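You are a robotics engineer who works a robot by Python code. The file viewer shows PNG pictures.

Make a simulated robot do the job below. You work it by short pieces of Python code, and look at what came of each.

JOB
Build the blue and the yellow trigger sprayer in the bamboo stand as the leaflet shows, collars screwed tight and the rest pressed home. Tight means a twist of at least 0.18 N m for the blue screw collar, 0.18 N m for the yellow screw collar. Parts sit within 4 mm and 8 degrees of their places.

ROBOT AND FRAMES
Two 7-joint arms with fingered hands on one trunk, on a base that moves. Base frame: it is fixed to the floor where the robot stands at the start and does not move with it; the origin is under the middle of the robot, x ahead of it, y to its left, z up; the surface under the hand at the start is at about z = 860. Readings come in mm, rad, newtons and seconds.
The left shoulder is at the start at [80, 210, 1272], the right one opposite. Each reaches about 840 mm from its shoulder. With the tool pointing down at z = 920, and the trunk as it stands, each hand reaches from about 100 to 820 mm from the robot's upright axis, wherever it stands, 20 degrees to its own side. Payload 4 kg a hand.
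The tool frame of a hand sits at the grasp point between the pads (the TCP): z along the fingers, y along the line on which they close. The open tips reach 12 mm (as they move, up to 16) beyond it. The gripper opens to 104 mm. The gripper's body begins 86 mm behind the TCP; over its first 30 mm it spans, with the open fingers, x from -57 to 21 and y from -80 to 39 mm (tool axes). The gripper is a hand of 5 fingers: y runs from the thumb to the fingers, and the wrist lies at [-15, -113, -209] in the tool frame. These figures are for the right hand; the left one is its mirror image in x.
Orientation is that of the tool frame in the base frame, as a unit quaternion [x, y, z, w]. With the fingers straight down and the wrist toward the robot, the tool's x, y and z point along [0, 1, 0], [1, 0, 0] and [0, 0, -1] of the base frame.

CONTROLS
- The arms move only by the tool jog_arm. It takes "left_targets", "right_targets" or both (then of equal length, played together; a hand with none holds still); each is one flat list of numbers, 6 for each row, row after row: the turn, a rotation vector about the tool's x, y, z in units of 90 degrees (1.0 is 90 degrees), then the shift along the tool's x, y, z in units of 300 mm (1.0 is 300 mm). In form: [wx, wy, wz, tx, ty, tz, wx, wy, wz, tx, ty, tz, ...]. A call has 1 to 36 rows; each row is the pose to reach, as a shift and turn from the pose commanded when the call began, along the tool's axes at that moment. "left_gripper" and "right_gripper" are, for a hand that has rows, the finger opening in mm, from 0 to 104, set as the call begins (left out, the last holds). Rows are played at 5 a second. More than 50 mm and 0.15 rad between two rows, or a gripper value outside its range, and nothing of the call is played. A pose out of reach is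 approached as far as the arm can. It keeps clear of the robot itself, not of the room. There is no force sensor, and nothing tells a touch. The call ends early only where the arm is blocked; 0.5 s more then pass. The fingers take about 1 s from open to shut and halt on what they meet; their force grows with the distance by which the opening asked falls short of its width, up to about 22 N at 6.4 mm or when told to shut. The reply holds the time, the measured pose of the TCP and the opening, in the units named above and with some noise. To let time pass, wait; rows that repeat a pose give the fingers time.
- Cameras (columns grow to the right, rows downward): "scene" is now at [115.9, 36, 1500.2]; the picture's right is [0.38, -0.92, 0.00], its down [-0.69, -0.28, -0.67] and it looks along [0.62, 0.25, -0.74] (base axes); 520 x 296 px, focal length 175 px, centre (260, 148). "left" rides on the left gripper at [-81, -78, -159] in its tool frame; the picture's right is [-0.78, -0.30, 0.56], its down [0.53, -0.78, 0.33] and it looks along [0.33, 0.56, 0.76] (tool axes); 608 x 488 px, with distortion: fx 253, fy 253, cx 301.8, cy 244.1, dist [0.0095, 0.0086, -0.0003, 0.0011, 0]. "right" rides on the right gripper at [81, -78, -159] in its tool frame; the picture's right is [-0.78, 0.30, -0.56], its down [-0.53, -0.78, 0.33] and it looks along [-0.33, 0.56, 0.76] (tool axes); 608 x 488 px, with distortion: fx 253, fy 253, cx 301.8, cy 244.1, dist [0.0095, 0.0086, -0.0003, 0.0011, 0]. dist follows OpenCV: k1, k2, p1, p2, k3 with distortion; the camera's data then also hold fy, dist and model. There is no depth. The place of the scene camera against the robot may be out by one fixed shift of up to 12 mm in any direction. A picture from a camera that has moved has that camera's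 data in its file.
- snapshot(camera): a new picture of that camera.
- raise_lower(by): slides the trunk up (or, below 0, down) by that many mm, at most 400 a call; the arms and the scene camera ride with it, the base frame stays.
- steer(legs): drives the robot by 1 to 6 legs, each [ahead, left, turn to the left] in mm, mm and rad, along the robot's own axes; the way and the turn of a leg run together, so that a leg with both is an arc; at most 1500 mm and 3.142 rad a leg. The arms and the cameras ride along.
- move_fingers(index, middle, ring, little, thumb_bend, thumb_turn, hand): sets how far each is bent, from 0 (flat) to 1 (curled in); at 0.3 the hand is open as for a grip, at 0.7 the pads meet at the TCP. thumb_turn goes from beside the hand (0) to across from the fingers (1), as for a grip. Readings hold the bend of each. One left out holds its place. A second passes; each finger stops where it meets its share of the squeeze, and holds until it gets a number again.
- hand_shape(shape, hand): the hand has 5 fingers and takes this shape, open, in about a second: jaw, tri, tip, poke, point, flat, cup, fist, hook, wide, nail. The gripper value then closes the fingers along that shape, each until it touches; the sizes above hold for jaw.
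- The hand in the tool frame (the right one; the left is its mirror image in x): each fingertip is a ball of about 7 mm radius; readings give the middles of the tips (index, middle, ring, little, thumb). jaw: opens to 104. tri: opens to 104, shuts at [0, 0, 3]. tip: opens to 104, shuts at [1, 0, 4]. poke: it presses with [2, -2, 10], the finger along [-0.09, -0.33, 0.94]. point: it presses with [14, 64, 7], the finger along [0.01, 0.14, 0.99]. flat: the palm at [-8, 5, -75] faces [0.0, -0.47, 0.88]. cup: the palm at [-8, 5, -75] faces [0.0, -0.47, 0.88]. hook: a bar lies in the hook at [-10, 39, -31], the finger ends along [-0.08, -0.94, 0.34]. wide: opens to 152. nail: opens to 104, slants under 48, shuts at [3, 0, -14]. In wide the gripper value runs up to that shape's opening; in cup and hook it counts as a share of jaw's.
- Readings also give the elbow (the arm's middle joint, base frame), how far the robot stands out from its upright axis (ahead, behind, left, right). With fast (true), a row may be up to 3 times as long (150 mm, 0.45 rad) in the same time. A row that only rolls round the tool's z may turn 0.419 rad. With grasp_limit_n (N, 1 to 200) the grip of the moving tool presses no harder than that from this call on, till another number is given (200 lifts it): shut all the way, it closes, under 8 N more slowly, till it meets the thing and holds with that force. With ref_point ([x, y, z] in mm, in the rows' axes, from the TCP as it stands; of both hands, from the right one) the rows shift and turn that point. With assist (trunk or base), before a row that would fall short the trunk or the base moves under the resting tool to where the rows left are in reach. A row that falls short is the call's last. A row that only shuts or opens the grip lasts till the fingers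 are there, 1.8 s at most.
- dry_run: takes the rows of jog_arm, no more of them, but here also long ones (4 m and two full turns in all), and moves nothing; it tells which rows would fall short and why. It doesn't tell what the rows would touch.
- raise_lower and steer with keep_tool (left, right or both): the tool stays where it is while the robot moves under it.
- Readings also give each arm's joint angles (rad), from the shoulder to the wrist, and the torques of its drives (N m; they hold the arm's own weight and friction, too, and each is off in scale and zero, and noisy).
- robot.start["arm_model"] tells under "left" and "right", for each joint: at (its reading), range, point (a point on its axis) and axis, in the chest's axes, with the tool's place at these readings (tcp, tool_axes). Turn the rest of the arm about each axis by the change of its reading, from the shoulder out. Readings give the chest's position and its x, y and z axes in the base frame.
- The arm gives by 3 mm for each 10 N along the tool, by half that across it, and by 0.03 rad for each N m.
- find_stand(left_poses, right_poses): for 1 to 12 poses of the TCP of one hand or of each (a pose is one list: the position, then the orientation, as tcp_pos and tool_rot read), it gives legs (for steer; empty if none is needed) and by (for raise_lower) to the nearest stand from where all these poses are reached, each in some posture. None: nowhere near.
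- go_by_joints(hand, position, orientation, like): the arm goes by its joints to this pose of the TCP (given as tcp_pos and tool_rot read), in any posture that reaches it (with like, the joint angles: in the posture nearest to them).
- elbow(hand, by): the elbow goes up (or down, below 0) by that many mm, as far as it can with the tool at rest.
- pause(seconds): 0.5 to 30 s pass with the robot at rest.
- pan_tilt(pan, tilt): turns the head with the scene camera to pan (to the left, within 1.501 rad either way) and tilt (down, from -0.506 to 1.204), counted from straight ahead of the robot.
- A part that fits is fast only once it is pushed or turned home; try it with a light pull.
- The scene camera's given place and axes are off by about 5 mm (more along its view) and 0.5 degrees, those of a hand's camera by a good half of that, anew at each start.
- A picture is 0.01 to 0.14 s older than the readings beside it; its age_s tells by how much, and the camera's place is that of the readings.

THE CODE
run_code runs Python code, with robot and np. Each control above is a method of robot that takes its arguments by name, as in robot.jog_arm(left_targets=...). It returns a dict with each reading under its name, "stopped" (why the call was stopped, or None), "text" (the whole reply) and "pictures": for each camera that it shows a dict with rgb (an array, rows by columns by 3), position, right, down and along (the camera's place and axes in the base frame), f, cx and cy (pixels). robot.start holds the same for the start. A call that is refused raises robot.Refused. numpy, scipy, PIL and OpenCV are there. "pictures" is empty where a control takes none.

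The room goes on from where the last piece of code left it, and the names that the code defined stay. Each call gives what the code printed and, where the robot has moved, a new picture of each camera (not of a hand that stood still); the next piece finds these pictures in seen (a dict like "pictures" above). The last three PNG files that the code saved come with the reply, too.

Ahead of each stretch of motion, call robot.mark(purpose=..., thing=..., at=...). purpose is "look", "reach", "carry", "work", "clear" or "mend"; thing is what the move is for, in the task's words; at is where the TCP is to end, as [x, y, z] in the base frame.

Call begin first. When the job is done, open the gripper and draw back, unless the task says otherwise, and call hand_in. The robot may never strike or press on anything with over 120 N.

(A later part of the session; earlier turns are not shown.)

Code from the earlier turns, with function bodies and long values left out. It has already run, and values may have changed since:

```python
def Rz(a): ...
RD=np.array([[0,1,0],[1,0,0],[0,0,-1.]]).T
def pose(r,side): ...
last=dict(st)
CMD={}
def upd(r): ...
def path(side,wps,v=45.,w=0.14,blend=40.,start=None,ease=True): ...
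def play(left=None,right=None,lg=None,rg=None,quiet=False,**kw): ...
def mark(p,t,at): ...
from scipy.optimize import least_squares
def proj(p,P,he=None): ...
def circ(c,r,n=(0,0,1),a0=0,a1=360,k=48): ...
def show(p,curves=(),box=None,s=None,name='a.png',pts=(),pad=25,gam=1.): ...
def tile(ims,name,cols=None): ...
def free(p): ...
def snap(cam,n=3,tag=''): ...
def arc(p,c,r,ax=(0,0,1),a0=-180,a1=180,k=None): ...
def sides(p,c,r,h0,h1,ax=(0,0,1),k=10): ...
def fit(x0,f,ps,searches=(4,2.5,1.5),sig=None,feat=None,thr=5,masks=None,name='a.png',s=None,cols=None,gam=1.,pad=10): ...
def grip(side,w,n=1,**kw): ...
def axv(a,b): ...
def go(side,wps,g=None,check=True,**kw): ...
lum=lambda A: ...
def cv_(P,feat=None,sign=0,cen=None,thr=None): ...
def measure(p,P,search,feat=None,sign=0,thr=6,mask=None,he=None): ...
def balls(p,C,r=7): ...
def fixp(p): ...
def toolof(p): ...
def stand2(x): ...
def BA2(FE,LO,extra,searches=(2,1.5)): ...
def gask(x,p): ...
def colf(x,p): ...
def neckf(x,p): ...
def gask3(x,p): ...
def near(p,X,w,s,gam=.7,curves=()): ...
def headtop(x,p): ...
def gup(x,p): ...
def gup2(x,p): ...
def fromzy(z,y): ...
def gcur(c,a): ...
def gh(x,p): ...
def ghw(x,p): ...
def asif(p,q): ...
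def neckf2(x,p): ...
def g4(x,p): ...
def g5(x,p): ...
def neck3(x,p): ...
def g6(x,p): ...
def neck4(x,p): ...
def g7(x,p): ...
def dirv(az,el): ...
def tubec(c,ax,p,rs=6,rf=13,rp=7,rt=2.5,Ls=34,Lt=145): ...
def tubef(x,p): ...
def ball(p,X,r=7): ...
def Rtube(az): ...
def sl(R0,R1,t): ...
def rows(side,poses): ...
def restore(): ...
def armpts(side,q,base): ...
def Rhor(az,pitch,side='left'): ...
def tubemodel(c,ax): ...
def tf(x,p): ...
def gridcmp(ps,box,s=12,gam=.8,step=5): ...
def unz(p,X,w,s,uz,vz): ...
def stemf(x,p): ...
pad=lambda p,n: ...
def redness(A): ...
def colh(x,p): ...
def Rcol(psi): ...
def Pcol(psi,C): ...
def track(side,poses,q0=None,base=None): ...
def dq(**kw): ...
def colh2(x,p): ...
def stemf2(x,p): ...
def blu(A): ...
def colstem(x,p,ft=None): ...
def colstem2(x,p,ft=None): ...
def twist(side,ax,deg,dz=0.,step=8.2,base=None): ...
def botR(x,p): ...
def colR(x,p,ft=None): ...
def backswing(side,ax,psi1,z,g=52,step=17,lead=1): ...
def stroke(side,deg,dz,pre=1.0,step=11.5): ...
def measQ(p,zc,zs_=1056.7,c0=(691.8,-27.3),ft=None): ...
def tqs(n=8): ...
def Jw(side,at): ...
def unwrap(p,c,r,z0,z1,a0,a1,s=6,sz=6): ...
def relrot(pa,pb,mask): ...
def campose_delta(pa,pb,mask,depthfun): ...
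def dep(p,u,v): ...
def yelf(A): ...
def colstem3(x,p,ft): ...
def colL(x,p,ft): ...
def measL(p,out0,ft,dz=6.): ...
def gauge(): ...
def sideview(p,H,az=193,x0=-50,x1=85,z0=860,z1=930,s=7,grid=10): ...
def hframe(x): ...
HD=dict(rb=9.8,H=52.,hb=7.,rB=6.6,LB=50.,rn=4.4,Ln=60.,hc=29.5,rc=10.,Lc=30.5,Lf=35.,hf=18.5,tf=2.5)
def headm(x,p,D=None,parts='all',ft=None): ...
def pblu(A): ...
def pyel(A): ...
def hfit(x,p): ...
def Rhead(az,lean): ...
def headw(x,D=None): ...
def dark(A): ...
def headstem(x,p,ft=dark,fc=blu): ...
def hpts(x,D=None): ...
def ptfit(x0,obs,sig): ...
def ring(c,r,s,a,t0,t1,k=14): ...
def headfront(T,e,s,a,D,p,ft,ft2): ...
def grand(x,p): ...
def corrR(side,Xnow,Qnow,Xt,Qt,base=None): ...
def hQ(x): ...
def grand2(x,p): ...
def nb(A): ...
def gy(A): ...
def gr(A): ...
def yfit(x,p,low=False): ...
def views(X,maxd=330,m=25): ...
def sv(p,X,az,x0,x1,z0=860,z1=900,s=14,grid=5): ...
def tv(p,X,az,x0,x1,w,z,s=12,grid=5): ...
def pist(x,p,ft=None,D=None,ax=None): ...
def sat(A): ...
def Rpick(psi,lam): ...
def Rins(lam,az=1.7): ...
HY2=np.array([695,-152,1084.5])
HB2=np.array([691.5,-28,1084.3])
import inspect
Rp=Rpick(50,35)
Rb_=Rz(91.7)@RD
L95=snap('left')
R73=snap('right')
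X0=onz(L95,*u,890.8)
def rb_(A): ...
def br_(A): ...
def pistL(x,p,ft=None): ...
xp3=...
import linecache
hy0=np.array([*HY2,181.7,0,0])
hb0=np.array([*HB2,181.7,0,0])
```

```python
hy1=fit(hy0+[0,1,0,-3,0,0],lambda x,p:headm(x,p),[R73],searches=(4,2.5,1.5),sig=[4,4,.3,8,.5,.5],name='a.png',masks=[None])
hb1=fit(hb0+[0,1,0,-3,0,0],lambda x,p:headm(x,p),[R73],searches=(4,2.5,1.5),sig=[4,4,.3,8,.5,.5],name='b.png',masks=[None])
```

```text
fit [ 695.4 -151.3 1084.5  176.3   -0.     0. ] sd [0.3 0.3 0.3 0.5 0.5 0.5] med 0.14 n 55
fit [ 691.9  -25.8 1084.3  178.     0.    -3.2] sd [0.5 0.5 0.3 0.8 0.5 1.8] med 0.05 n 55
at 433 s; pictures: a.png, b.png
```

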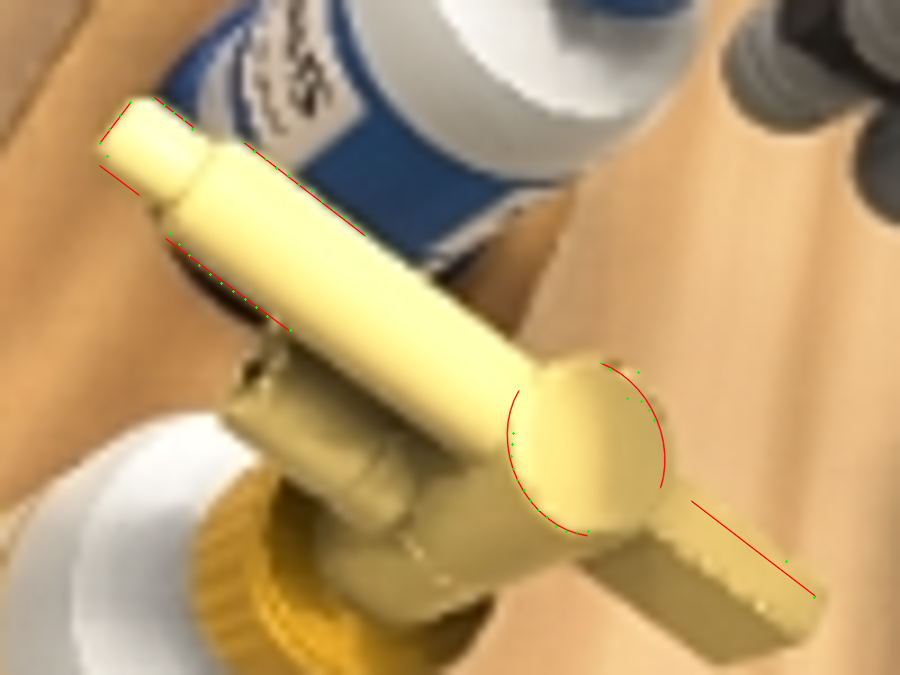

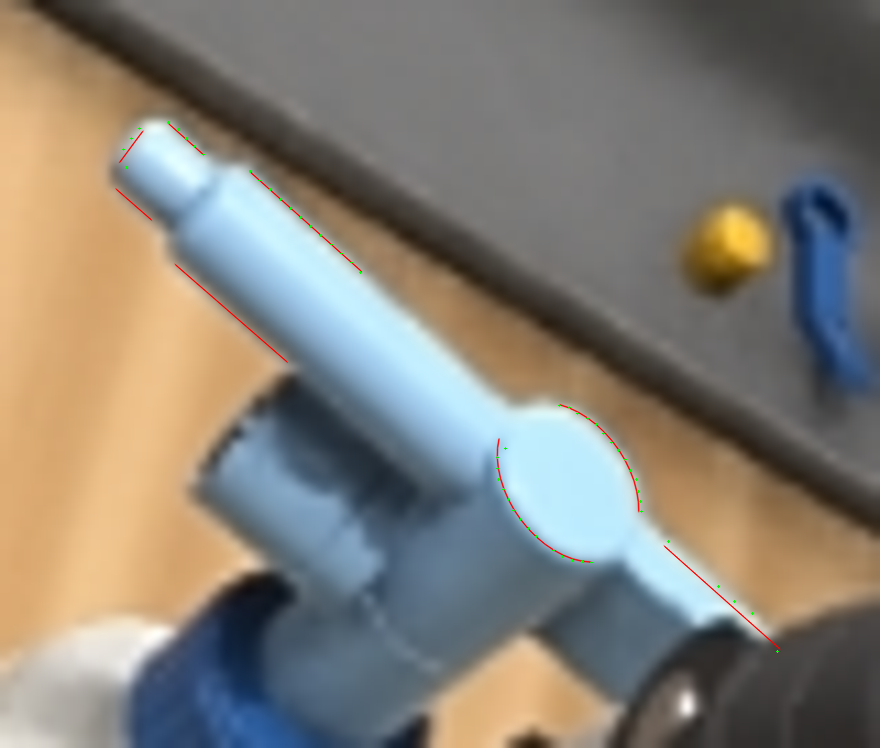

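```python
Tp=np.array(xp3[:3]); Bc=Tp-[0,0,4.]            # ball centres
Pg=Bc-Rp@np.array([-.3,-.3,3.3])
Rb0=Rz(hy1[3]-90)@RD
Pb=np.array(hy1[:3])+[0,0,-6]-Rb0@np.array([.6,-.5,0])
print(Pg,Pb)
mark('reach','yellow piston',Pg)
pl=path('left',[(Pg+[0,0,16],Rp)],v=12)
pr=path('right',[(Pb+[0,0,30],Rb0),(Pb+[0,0,16],Rb0,12)],v=20)
r=play(left=pl,right=pr,lg=28,rg=44)
print(last['left_fingertips'],last['right_fingertips'])
L96=snap('left'); R74=snap('right')
xp4=fit(xp3,lambda x,p:pistL(x,p,rb_),[L96],searches=(2,1.2),sig=[5,5,.01,.001,.001],name='a.png',gam=.8,masks=[None],pad=30)
hy2=fit(hy1,lambda x,p:headm(x,p),[R74],searches=(3,1.5),sig=[4,4,.3,8,.5,.5],name='b.png',masks=[None],pad=30)
```

```text
[855.5 366.8 889.3] [ 696.  -150.8 1078.5]
left at [855.1 366.4 906.2] err [-0.4 -0.4  0.9] [-0.1 -0.3 -0.1] open 29.6
right at [ 696.7 -150.5 1093.4] err [ 0.7  0.3 -1.1] [-0.3  0.1 -0. ] open 42.5
[[-1.5, 17.8, 2.9], [9.2, -4.2, -47.8], [24.8, -7.5, -56.2], [36.0, -8.4, -62.9], [-0.1, -18.9, 1.7]] [[8.7, 29.2, 3.7], [-8.3, 29.4, 3.7], [-25.0, -7.8, -54.6], [-35.9, -8.7, -61.5], [0.5, -29.8, 3.4]]
fit [857.4 364.4 890.8  -0.   -0. ] sd [0.2 0.2 0.  0.  0. ] med 0.08 n 29
fit [ 695.8 -151.3 1084.5  176.5   -0.1    0.1] sd [0.3 0.2 0.3 0.4 0.5 0.5] med 0.14 n 52
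at 435 s; pictures: scene, right, left, a.png, b.png
```

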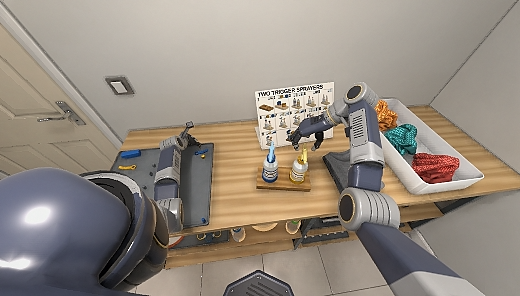

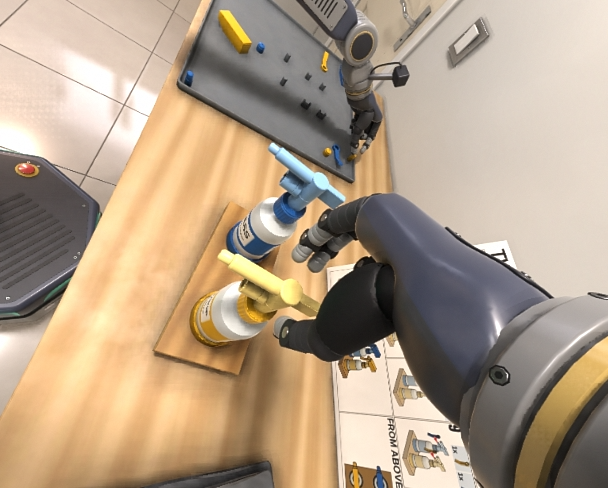

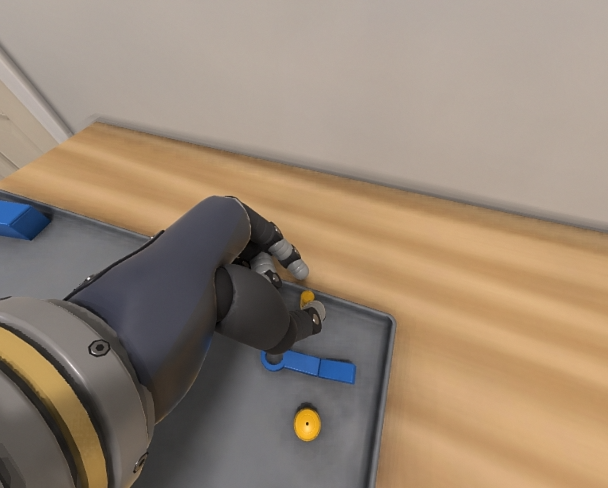

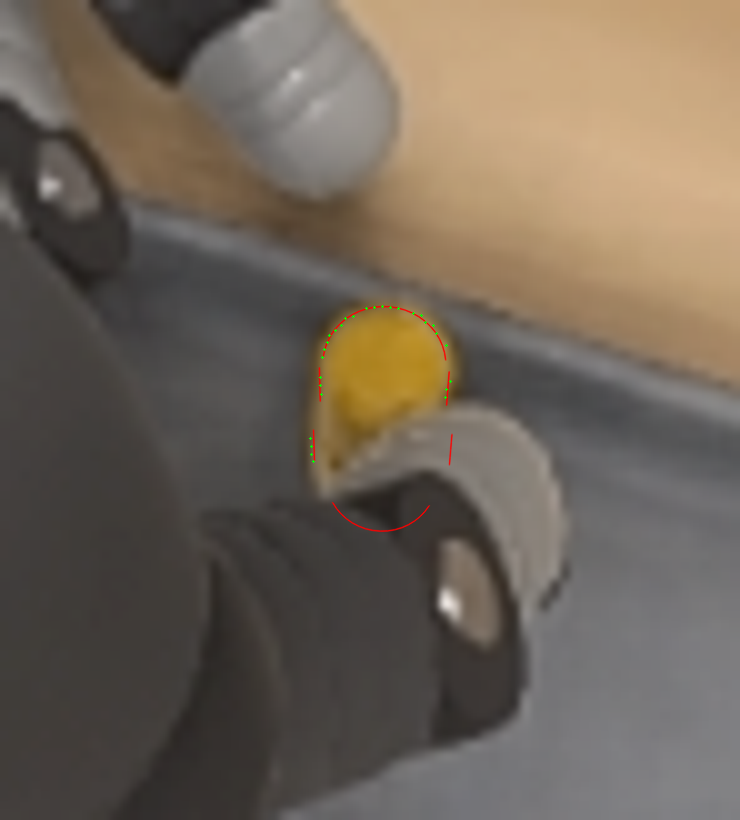

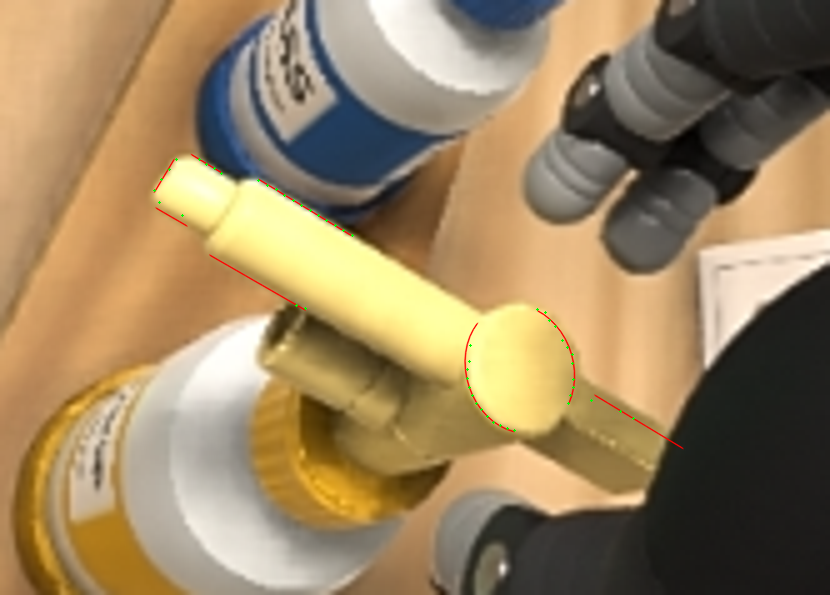

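```python
Tp=np.array([857.2,364.7,890.8]); Bc=Tp-[0,0,4.2]
Pg=Bc-Rp@np.array([-.9,-.5,2.7])
Pb=np.array(hy2[:3])+[0,0,-6]-Rb0@np.array([.4,-.3,0])
r=play(left=path('left',[(Pg,Rp)],v=8),right=path('right',[(Pb,Rb0)],v=8))
r=grip('left',0,1,grasp_limit_n=6)
L97=snap('left')
mark('carry','yellow piston',(640,-152,1056))
r=go('left',[(Pg+[0,0,20],None)],v=8,check=False)
print(last['left_fingertips'])
L98=snap('left')
P,R=CMD['left']
tile([near(L97,Tp,35,10),near(L98,Tp+[0,0,20],35,10)],'a.png')
```

```text
left at [855.6 365.4 889.5] err [-0.2 -1.2  1.2] [-0.2 -0.2 -0.1] open 28.6
right at [ 697.7 -152.2 1077.7] err [ 1.5 -1.2 -0.8] [-0.3  0.1 -0. ] open 42.9
left at [855.7 365.4 889.6] err [-0.1 -1.2  1.3] [-0.2 -0.2 -0.1] open 7.9
tips [[-0.9, 8.9, 4.0], [9.4, -3.3, -52.2], [24.9, -6.9, -61.0], [35.9, -7.3, -65.6], [0.6, -12.4, 3.3]]
left at [855.9 366.7 909.6] err [0.1 0.1 1.3] [-0.1 -0.2 -0.1] open 8.0
[[-0.9, 8.9, 4.0], [8.6, -2.3, -58.9], [25.5, -5.7, -65.5], [37.2, -5.0, -70.4], [0.6, -12.4, 3.3]]
at 439 s; pictures: scene, right, left, a.png
```

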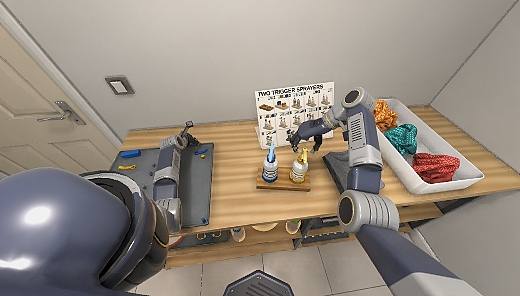

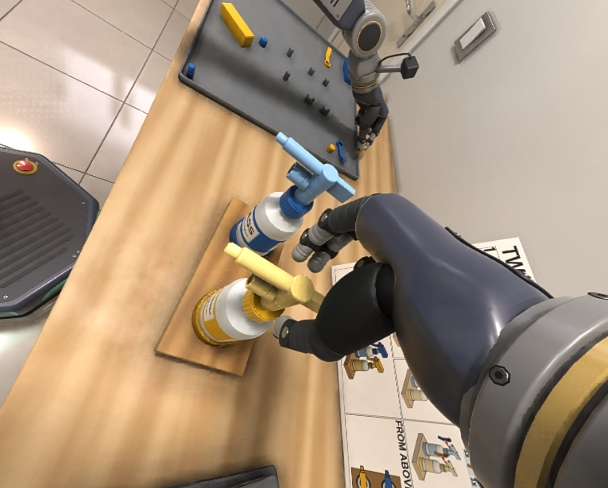

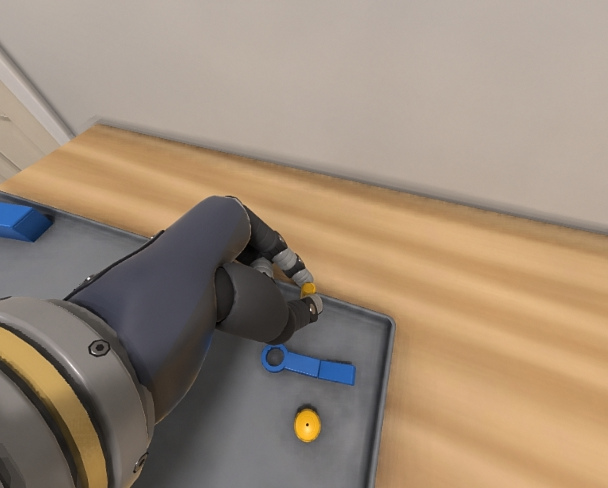

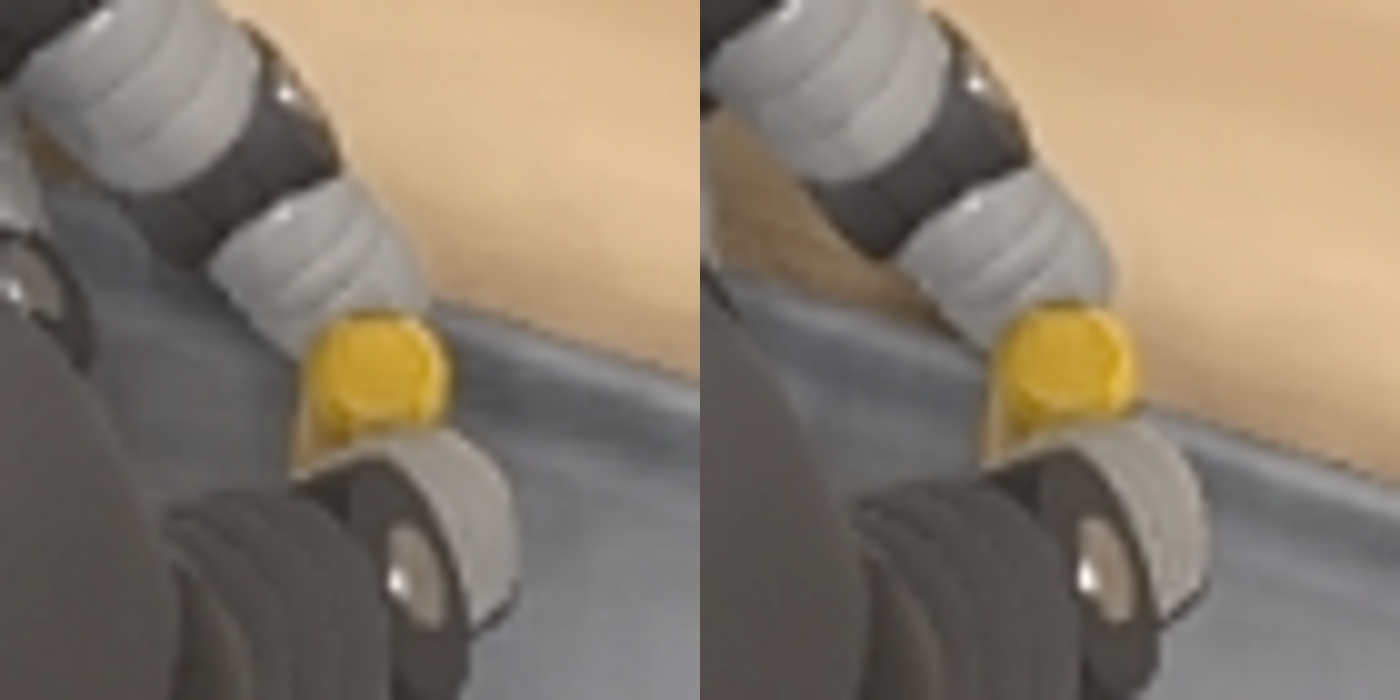

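```python
Ri=Rins(35); eI=dirv(1.7,0)
Ttool=np.array([-2.5,-1.7,.2]); atool=np.array([np.sin(np.radians(35)),0,np.cos(np.radians(35))])
Hy=np.array([*hy2[:3],181.7,0,0]); M=hpts(Hy)['mouth']
Pt=M-eI*(14+25.5)-Ri@Ttool; print(M,Pt)
pl=path('left',[((820,320,990),sl(Rp,Ri,.15),30),((640,150,1060),sl(Rp,Ri,.7)),((580,-30,1062),Ri),((585,-135,Pt[2]+2),Ri,35),(Pt,Ri,20)],v=42,w=.12)
Pb2=Pb+[-1,.6,0]
pr=path('right',[(Pb2,Rb0)],v=8)+[(Pb2,Rb0)]*8
pr+=path('right',[(Pb2,Rb_)],w=.02,start=pr[-1])
n=max(len(pl),len(pr)); pr+= [pr[-1]]*(n-len(pr))
t=dq(left=pl,right=pr); print(n,t)
assert t=='every row is in reach'
r=play(left=pl,right=pr,rg=0)
print(last['left_fingertips'],last['right_fingertips'])
L99=snap('left'); R75=snap('right')
```

```text
[ 664.5 -152.2 1056.3] [ 626.3 -155.  1058.5]
29 every row is in reach
left at [ 628.2 -155.6 1059. ] err [ 1.9 -0.6  0.5] [-0.1 -0.2 -0.1] open 7.3
right at [ 695.7 -150.  1077.4] err [ 0.5  0.4 -1.1] [-0.   0.2  0. ] open 12.7
[[-1.4, 7.3, 4.3], [8.6, -2.3, -58.9], [24.7, -5.1, -65.7], [37.2, -5.0, -70.4], [0.2, -9.7, 2.0]] [[8.3, 11.8, 3.6], [-8.9, 14.4, 3.3], [-25.0, -5.3, -64.2], [-36.4, -4.5, -71.0], [-0.4, -14.1, 2.6]]
at 447 s; pictures: scene, right, left
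```

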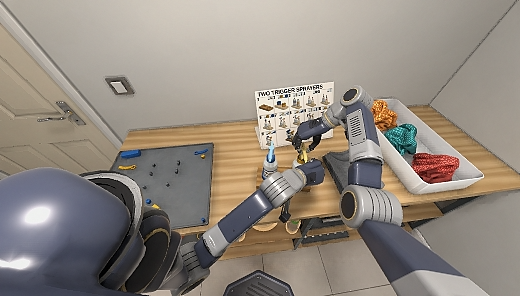

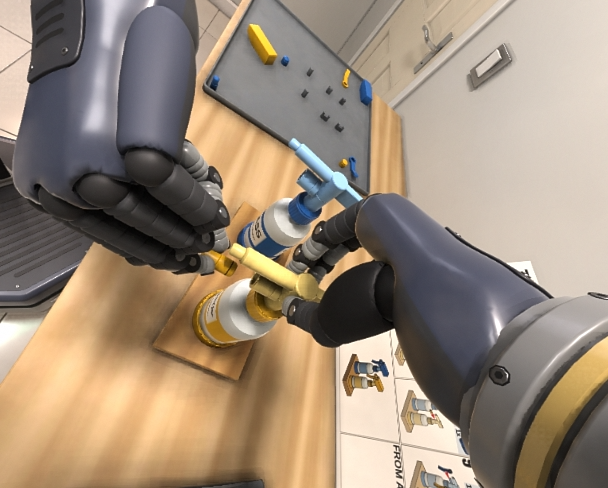

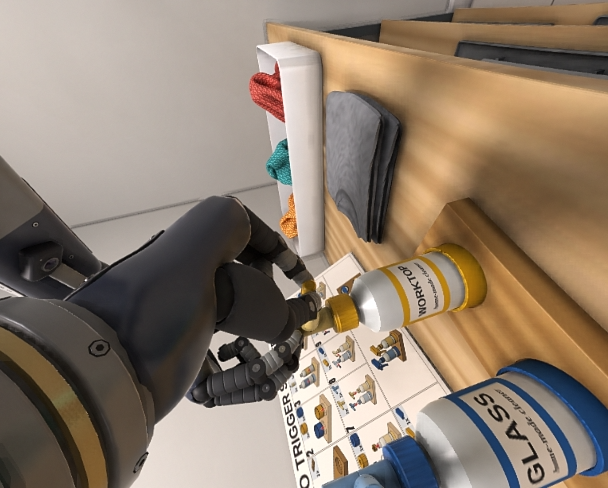

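```python
P,R=pose(last,'left'); Tn=P+R@Ttool; an=-R@atool
def pw(T,a): return [circ(T,5.35,a),circ(T-a*12,6,a),circ(T-a*25.5,6,a)]
tile([near(L99,Tn+eI*10,32,11,curves=pw(Tn,an)),near(R75,Tn+eI*15,32,11,curves=pw(Tn,an)+headw(Hy))],'a.png')
tile([near(L99,Tn+eI*10,32,11),near(R75,Tn+eI*15,32,11)],'b.png')
```

```text
at 447 s; pictures: a.png, b.png
```

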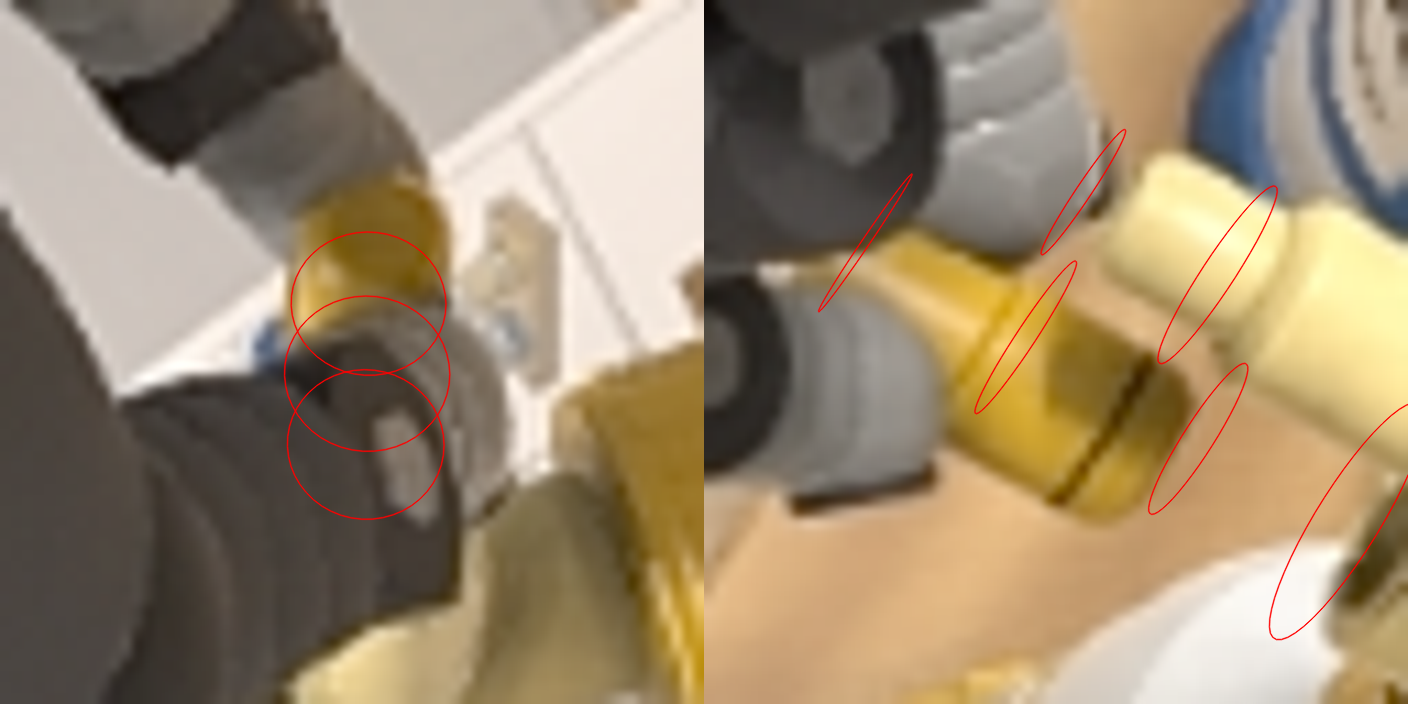

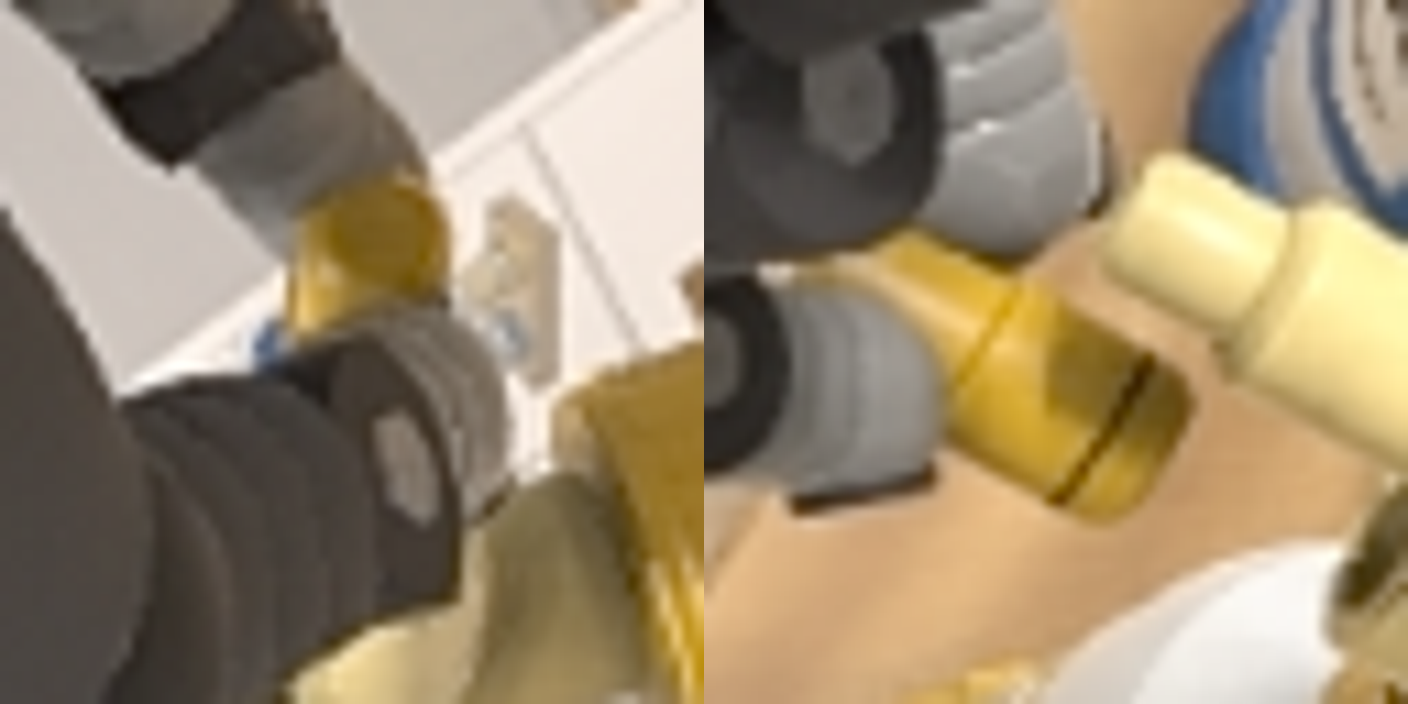

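```python
hy3=fit(Hy+[3,-1,0,0,0,0],lambda x,p:headm(x,p),[R75],searches=(5,3,1.5),sig=[4,4,.3,8,.5,.5],name='a.png',masks=[None],pad=30)
print(R75['position'],L99['position'],Tn)
```

```text
fit [ 698.4 -147.6 1084.5  184.5   -0.1   -0.1] sd [0.3 0.3 0.3 0.5 0.5 0.5] med 0.17 n 46
[ 618.  -229.8 1237.7] [ 448.5  -84.4 1082.7] [ 626.9 -153.9 1056.8]
at 447 s; pictures: a.png
```

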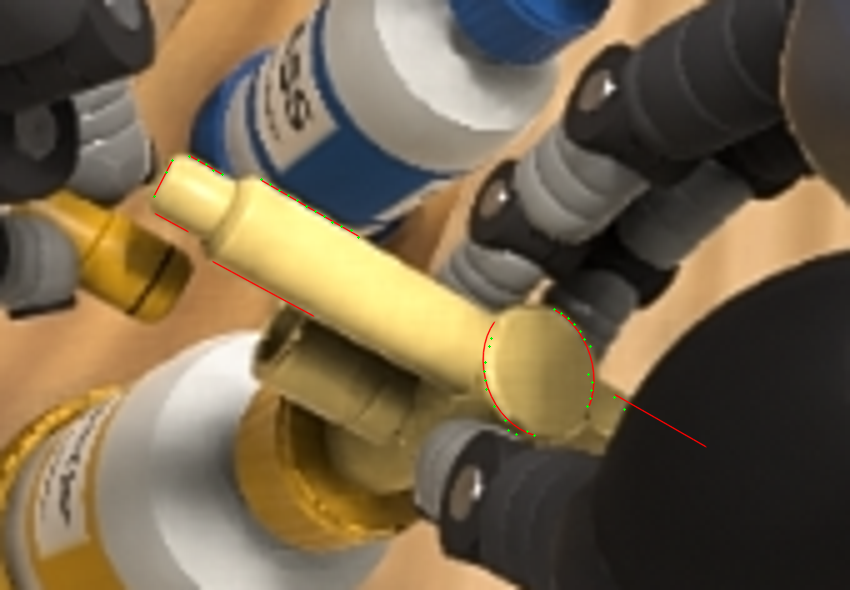

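```python
def colw(x):
    T,e,s,a=hframe(x); return [circ(T-a*51.2,COL['r'] if 'COL' in globals() else 17.3,a)]
M=hpts(hy3)['mouth']
a=near(L99,M+[10,0,-8],45,11,curves=headw(hy3)); b=near(L99,M+[10,0,-8],45,11)
tile([a,b],'a.png')
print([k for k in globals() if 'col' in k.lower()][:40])
```

```text
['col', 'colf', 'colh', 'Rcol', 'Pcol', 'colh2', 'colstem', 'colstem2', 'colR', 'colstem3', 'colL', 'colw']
at 447 s; pictures: a.png
```

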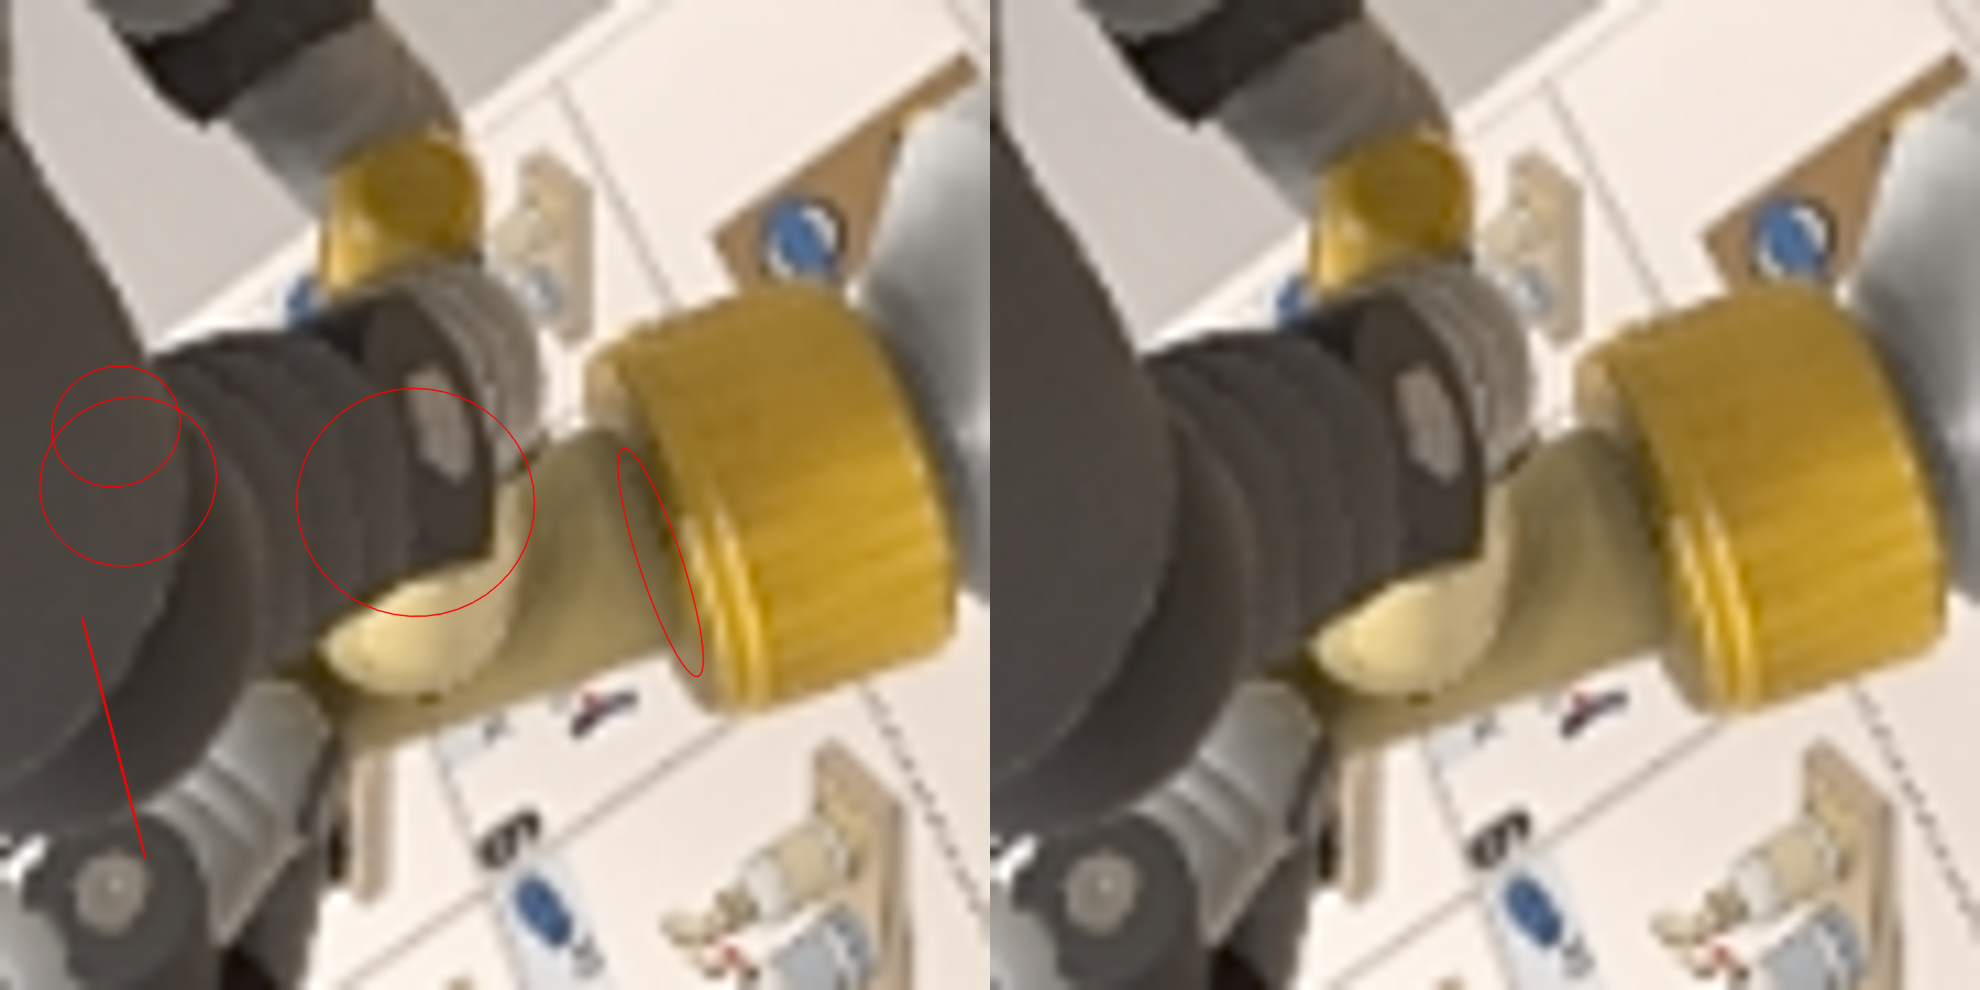

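```python
oR=lambda u,v:unz(R75,Tn+eI*15,32,11,u-704,v); oL=lambda u,v:unz(L99,Tn+eI*10,32,11,u,v)
obs=[(21.3,oR(1100,430)),(12.2,oR(985,345)),(25.5,oR(1153,463)),(0,oL(385,235))]
def rs(v):
    d=dirv(v[3],v[4]); r=[]
    for s_,(p,u,w) in obs: r+=list(proj(p,v[:3]+d*s_)[0]-[u,w])
    return np.r_[r,(v[3]-1.7)/10,v[4]/10]
so=least_squares(rs,np.r_[Tn,1.7,0]); print(so.x,so.fun)
def pmod(T,d,p,D):
    m=T+d*16
    if p['cam']=='right':
        o=[cv_(q,rb_,-1,m) for q in sides(p,T,D['r2'],14,23,d,k=8)]
        o+=[cv_(arc(p,T+d*25.2,D['r2']-.8,d,a0=-60,a1=60),rb_,-1,m)]
    else:
        o=[cv_(arc(p,T+d*1.0,D['rt'],d,a0=90,a1=265),rb_,-1,m)]
    return o
PD2=dict(r2=6.2,rt=5.)
T0=so.x[:3]; d0=dirv(*so.x[3:])
pw2=lambda T,d:[circ(T,3.6,d),circ(T+d*1,5,d),circ(T+d*12.2,6.2,d),circ(T+d*21.3,6.2,d),circ(T+d*25.5,5.4,d)]
tile([near(L99,Tn+eI*10,32,11,curves=pw2(T0,d0)),near(R75,Tn+eI*15,32,11,curves=pw2(T0,d0)+headw(hy3))],'a.png')
```

```text
[ 625.1 -156.8 1054.8    2.3    3.5] [-0.1 -0.3 -0.7  1.5  0.1 -0.6 -0.2  1.   0.1  0.3]
at 447 s; pictures: a.png
```

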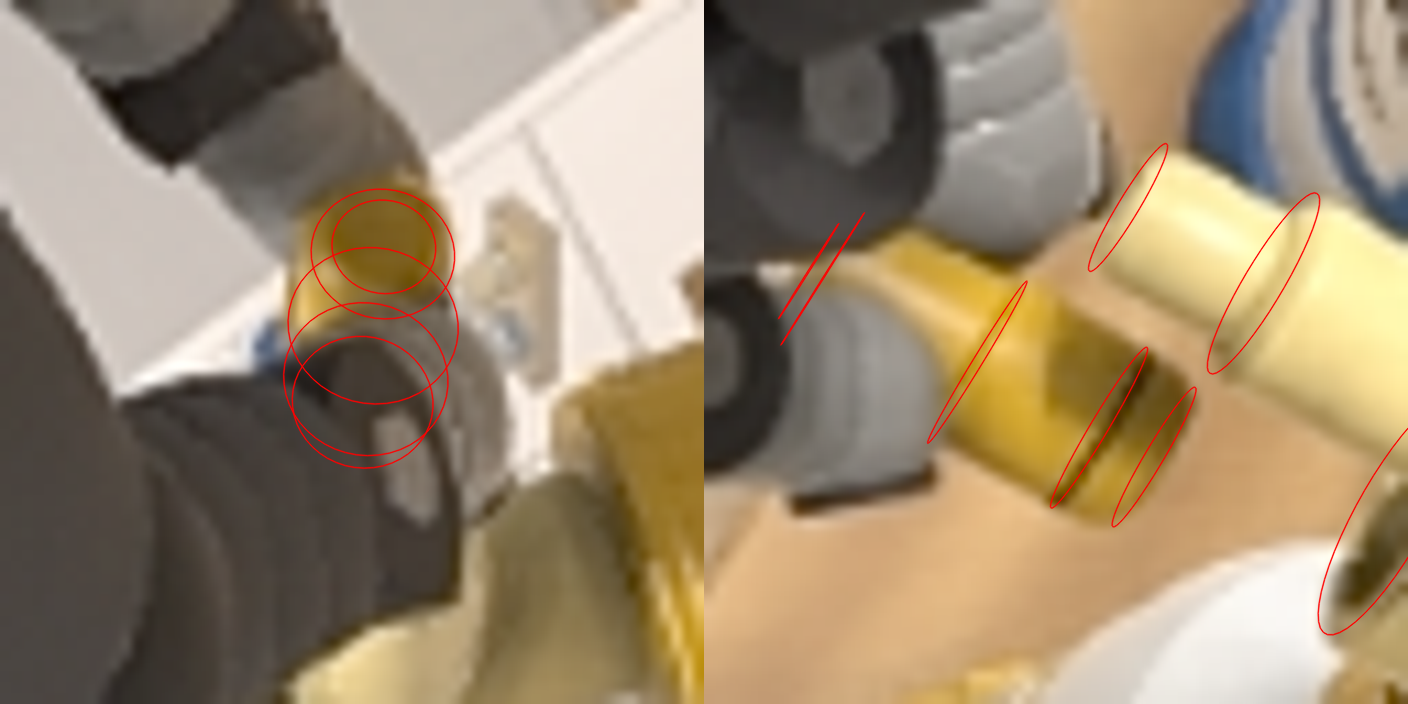

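```python
P,R=toolof(L99); F=P+np.array(last['left_fingertips'])@R.T; print(F[[0,4]],P)
tile([near(L99,Tn+eI*10,32,11,curves=pw2(T0,d0)+[ball(L99,F[0]),ball(L99,F[4])]),near(R75,Tn+eI*15,32,11,curves=pw2(T0,d0)+[ball(R75,F[0]),ball(R75,F[4])])],'a.png')
P8,R8=toolof(L98); F8=P8+np.array([[-0.9, 8.9, 4.0],[0.6, -12.4, 3.3]])@R8.T
u=proj(L99,Tn+eI*10)[0]; box=tuple(np.r_[u-32,u+32].astype(int))
tile([show(L98,[ball(L98,F8[0]),ball(L98,F8[1])],box=box,s=11,name=None,gam=.7),show(L99,[ball(L99,F[0]),ball(L99,F[4])],box=box,s=11,name=None,gam=.7)],'b.png')
```

```text
[[ 630.8 -163.7 1055.6]
 [ 629.3 -146.7 1058.2]] [ 627.9 -156.5 1059.2]
at 447 s; pictures: a.png, b.png
```

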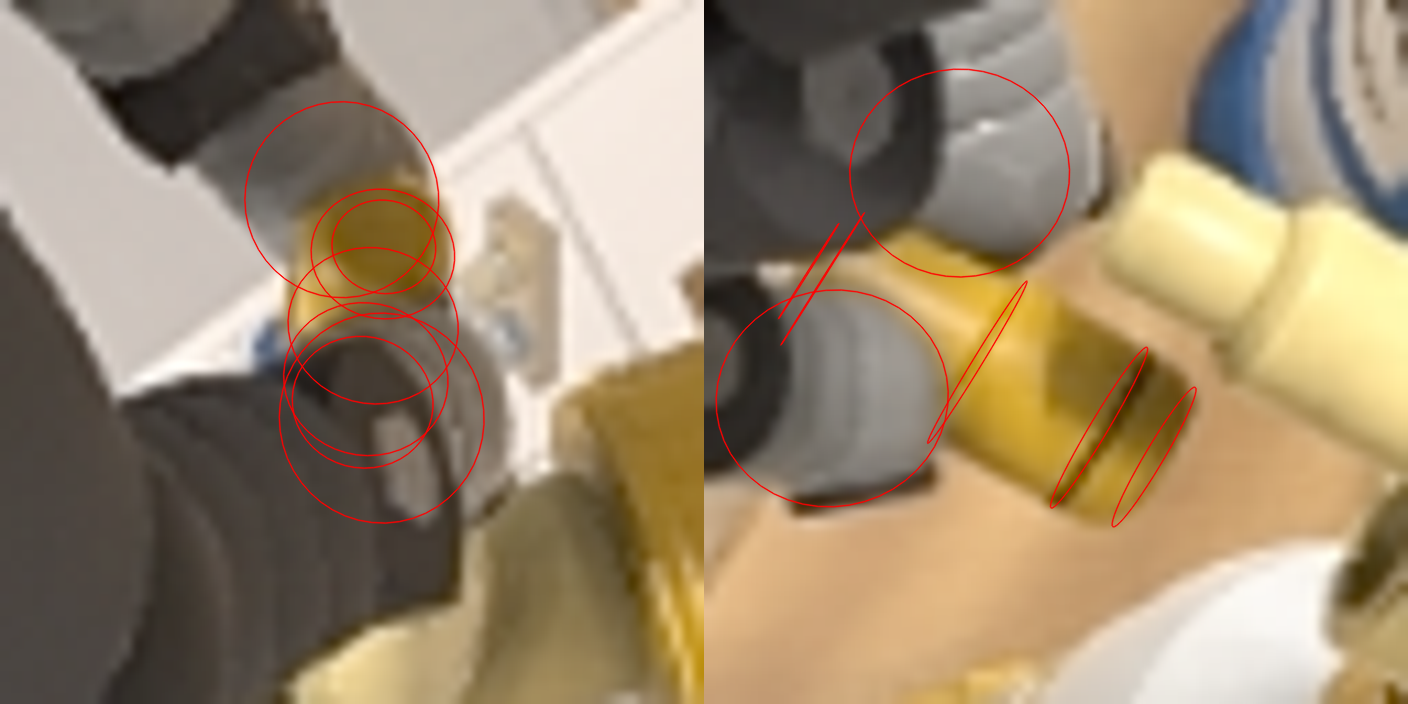

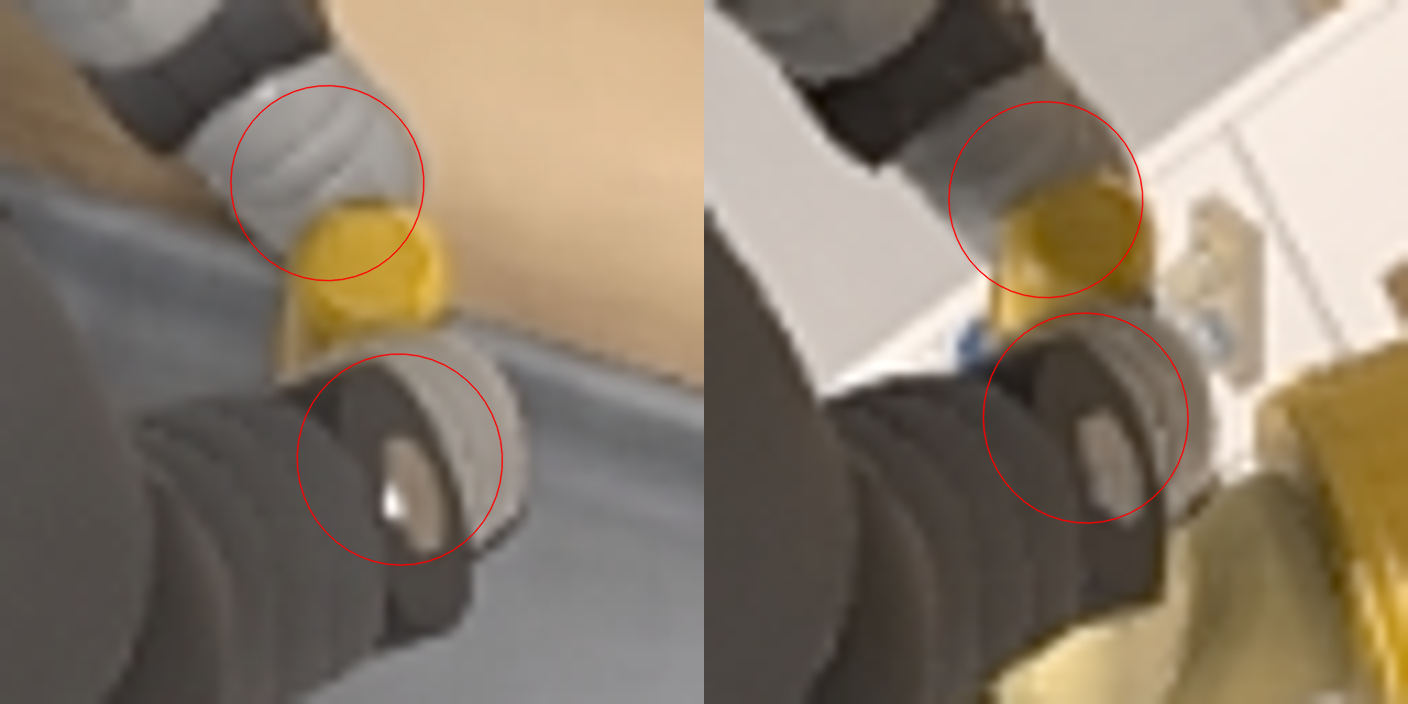

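```python
def jm(x,p,ft=rb_,fl=None):
    o_=np.array(x[12:15]) if p['cam']=='right' else np.zeros(3); D=HD
    xh=np.r_[x[:3]+o_,x[3:6]]; T,e,s,a=hframe(xh); C=T-a*D['hc']; Ct=T-a*x[6]; Mo=C+e*D['Lc']
    S=np.array(x[7:10])+o_; d=dirv(x[10],x[11]); m=S+d*16; r2=x[15]
    if p['cam']=='right':
        o=headm(xh,p)[:-1]
        o+=[cv_(circ(Mo,6.5,e,k=40),lum,1,Mo)]
        sd=sides(p,C,D['rc'],17,29,e,k=10); k=0 if (sd[0][0]-C)@a<(sd[1][0]-C)@a else 1
        o+=[cv_(sd[k],lum,0)]
        o+=[cv_(q,ft,-1,m) for q in sides(p,S,r2,13.5,20,d,k=8)]
        o+=[cv_(arc(p,S+d*25.2,r2-.8,d,a0=-60,a1=60),ft,-1,m),cv_(arc(p,S+d*(x[16]+.5),r2,d,a0=-65,a1=65),lum,1,m),cv_(arc(p,S+d*(x[16]-.5),r2,d,a0=-65,a1=65),lum,-1,m)]
        o+=[cv_(q,ft,-1,Ct-a*10) for q in sides(p,Ct,17.5,-17,-5,a,k=8)]
    else:
        o=[cv_(arc(p,S+d*1.0,x[17],d,a0=100,a1=275),ft,-1,m)]
        o+=[cv_(q,ft,-1,m) for q in sides(p,S,x[17]+.7,4,11,d,k=6)]
        o+=[cv_(q,ft,-1,Ct-a*10) for q in sides(p,Ct,17.5,-18,-5,a,k=10)]+[cv_(arc(p,Ct-a*21.3,17.3,a,a0=-70,a1=70),ft,-1,Ct-a*10)]
        sd=sides(p,T,D['rb'],-49,-30,a,k=12); k=0 if (sd[0][0]-T)@s<0 else 1
        o+=[cv_(sd[k],lum,1,T-a*40),cv_(sd[1-k][:4],lum,1,T-a*47)]
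        o+=[cv_(ring(C+e*(D['Lc']-.3),D['rc'],s,a,225,275,k=8),lum,0)]
    return o
x0=np.r_[hy3,51.5,T0,2.3,2,0,0,0,6.2,21.3,5]
sg=[3,3,1,3,1.5,1.5,.5,3,3,3,6,6,1.5,1.5,1.5,.2,1,.3]
j1=fit(x0,jm,[L99,R75],searches=(3,2,1.5),sig=sg,name='a.png',masks=[None,None],gam=.8)
def rel(x):
    T,e,s,a=hframe(x[:6]); Mo=hpts(x[:6])['mouth']; S=np.array(x[7:10]); d=dirv(x[10],x[11]); E=S+d*25.5
    Q=np.c_[-e,-s,a]; print('end rel mouth (in,left,up)',np.round((E-Mo)@Q,1),'top',np.round((S-Mo)@Q,1),'tilt deg (left,up)',np.round(np.degrees(d@Q)[1:],1))
    return Mo,-e,E,d
rel(j1);
```

```text
fit [ 697.8 -149.6 1084.6  184.1   -0.3    0.5   51.6  624.2 -157.5 1054.8    0.6    2.2    0.3   -0.1    2.9    6.2   21.5    5.1] sd [1.3 0.7 0.5 0.6 0.7 0.7 0.5 1.2 0.6 0.4 2.1 2.9 1.3 0.7 1.4 0.2 0.3 0.2] med 0.16 n 201
end rel mouth (in,left,up) [-17.   -3.8  -1.1] top [-42.4  -2.3  -2.2] tilt deg (left,up) [-3.6  2.5]
at 447 s; pictures: a.png
```

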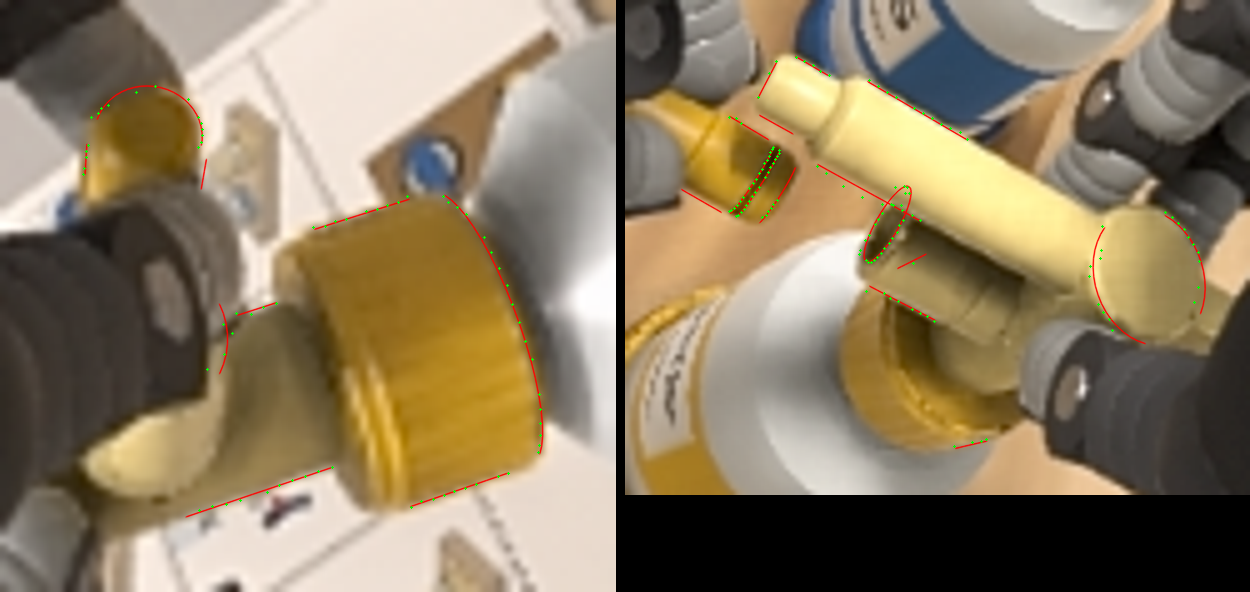

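```python
x0=j1.copy(); x0[12:15]=0; x0[:3]=j1[:3]+j1[12:15]*.5; x0[7:10]+=j1[12:15]*.3; x0[15:]=[6.2,21.3,5]
j1=fit(x0,lambda x,p:jm(x,p,yelf),[L99,R75],searches=(3,2,1.5),sig=sg,name='a.png',masks=[None,None],gam=.8,s=9,cols=1)
rel(j1);
```

```text
fit [ 697.9 -150.  1086.   184.5   -1.3   -0.3   51.6  624.7 -157.7 1055.7    2.2    1.9    0.8    0.4    1.1    6.2   20.6    5.7] sd [1.5 0.7 0.5 0.6 0.6 0.6 0.4 1.5 0.7 0.4 1.8 2.5 1.6 0.9 1.7 0.1 0.2 0.3] med 0.18 n 230
end rel mouth (in,left,up) [-16.1  -3.1  -2.5] top [-41.5  -2.1  -3.9] tilt deg (left,up) [-2.3  3.3]
at 447 s; pictures: a.png
```

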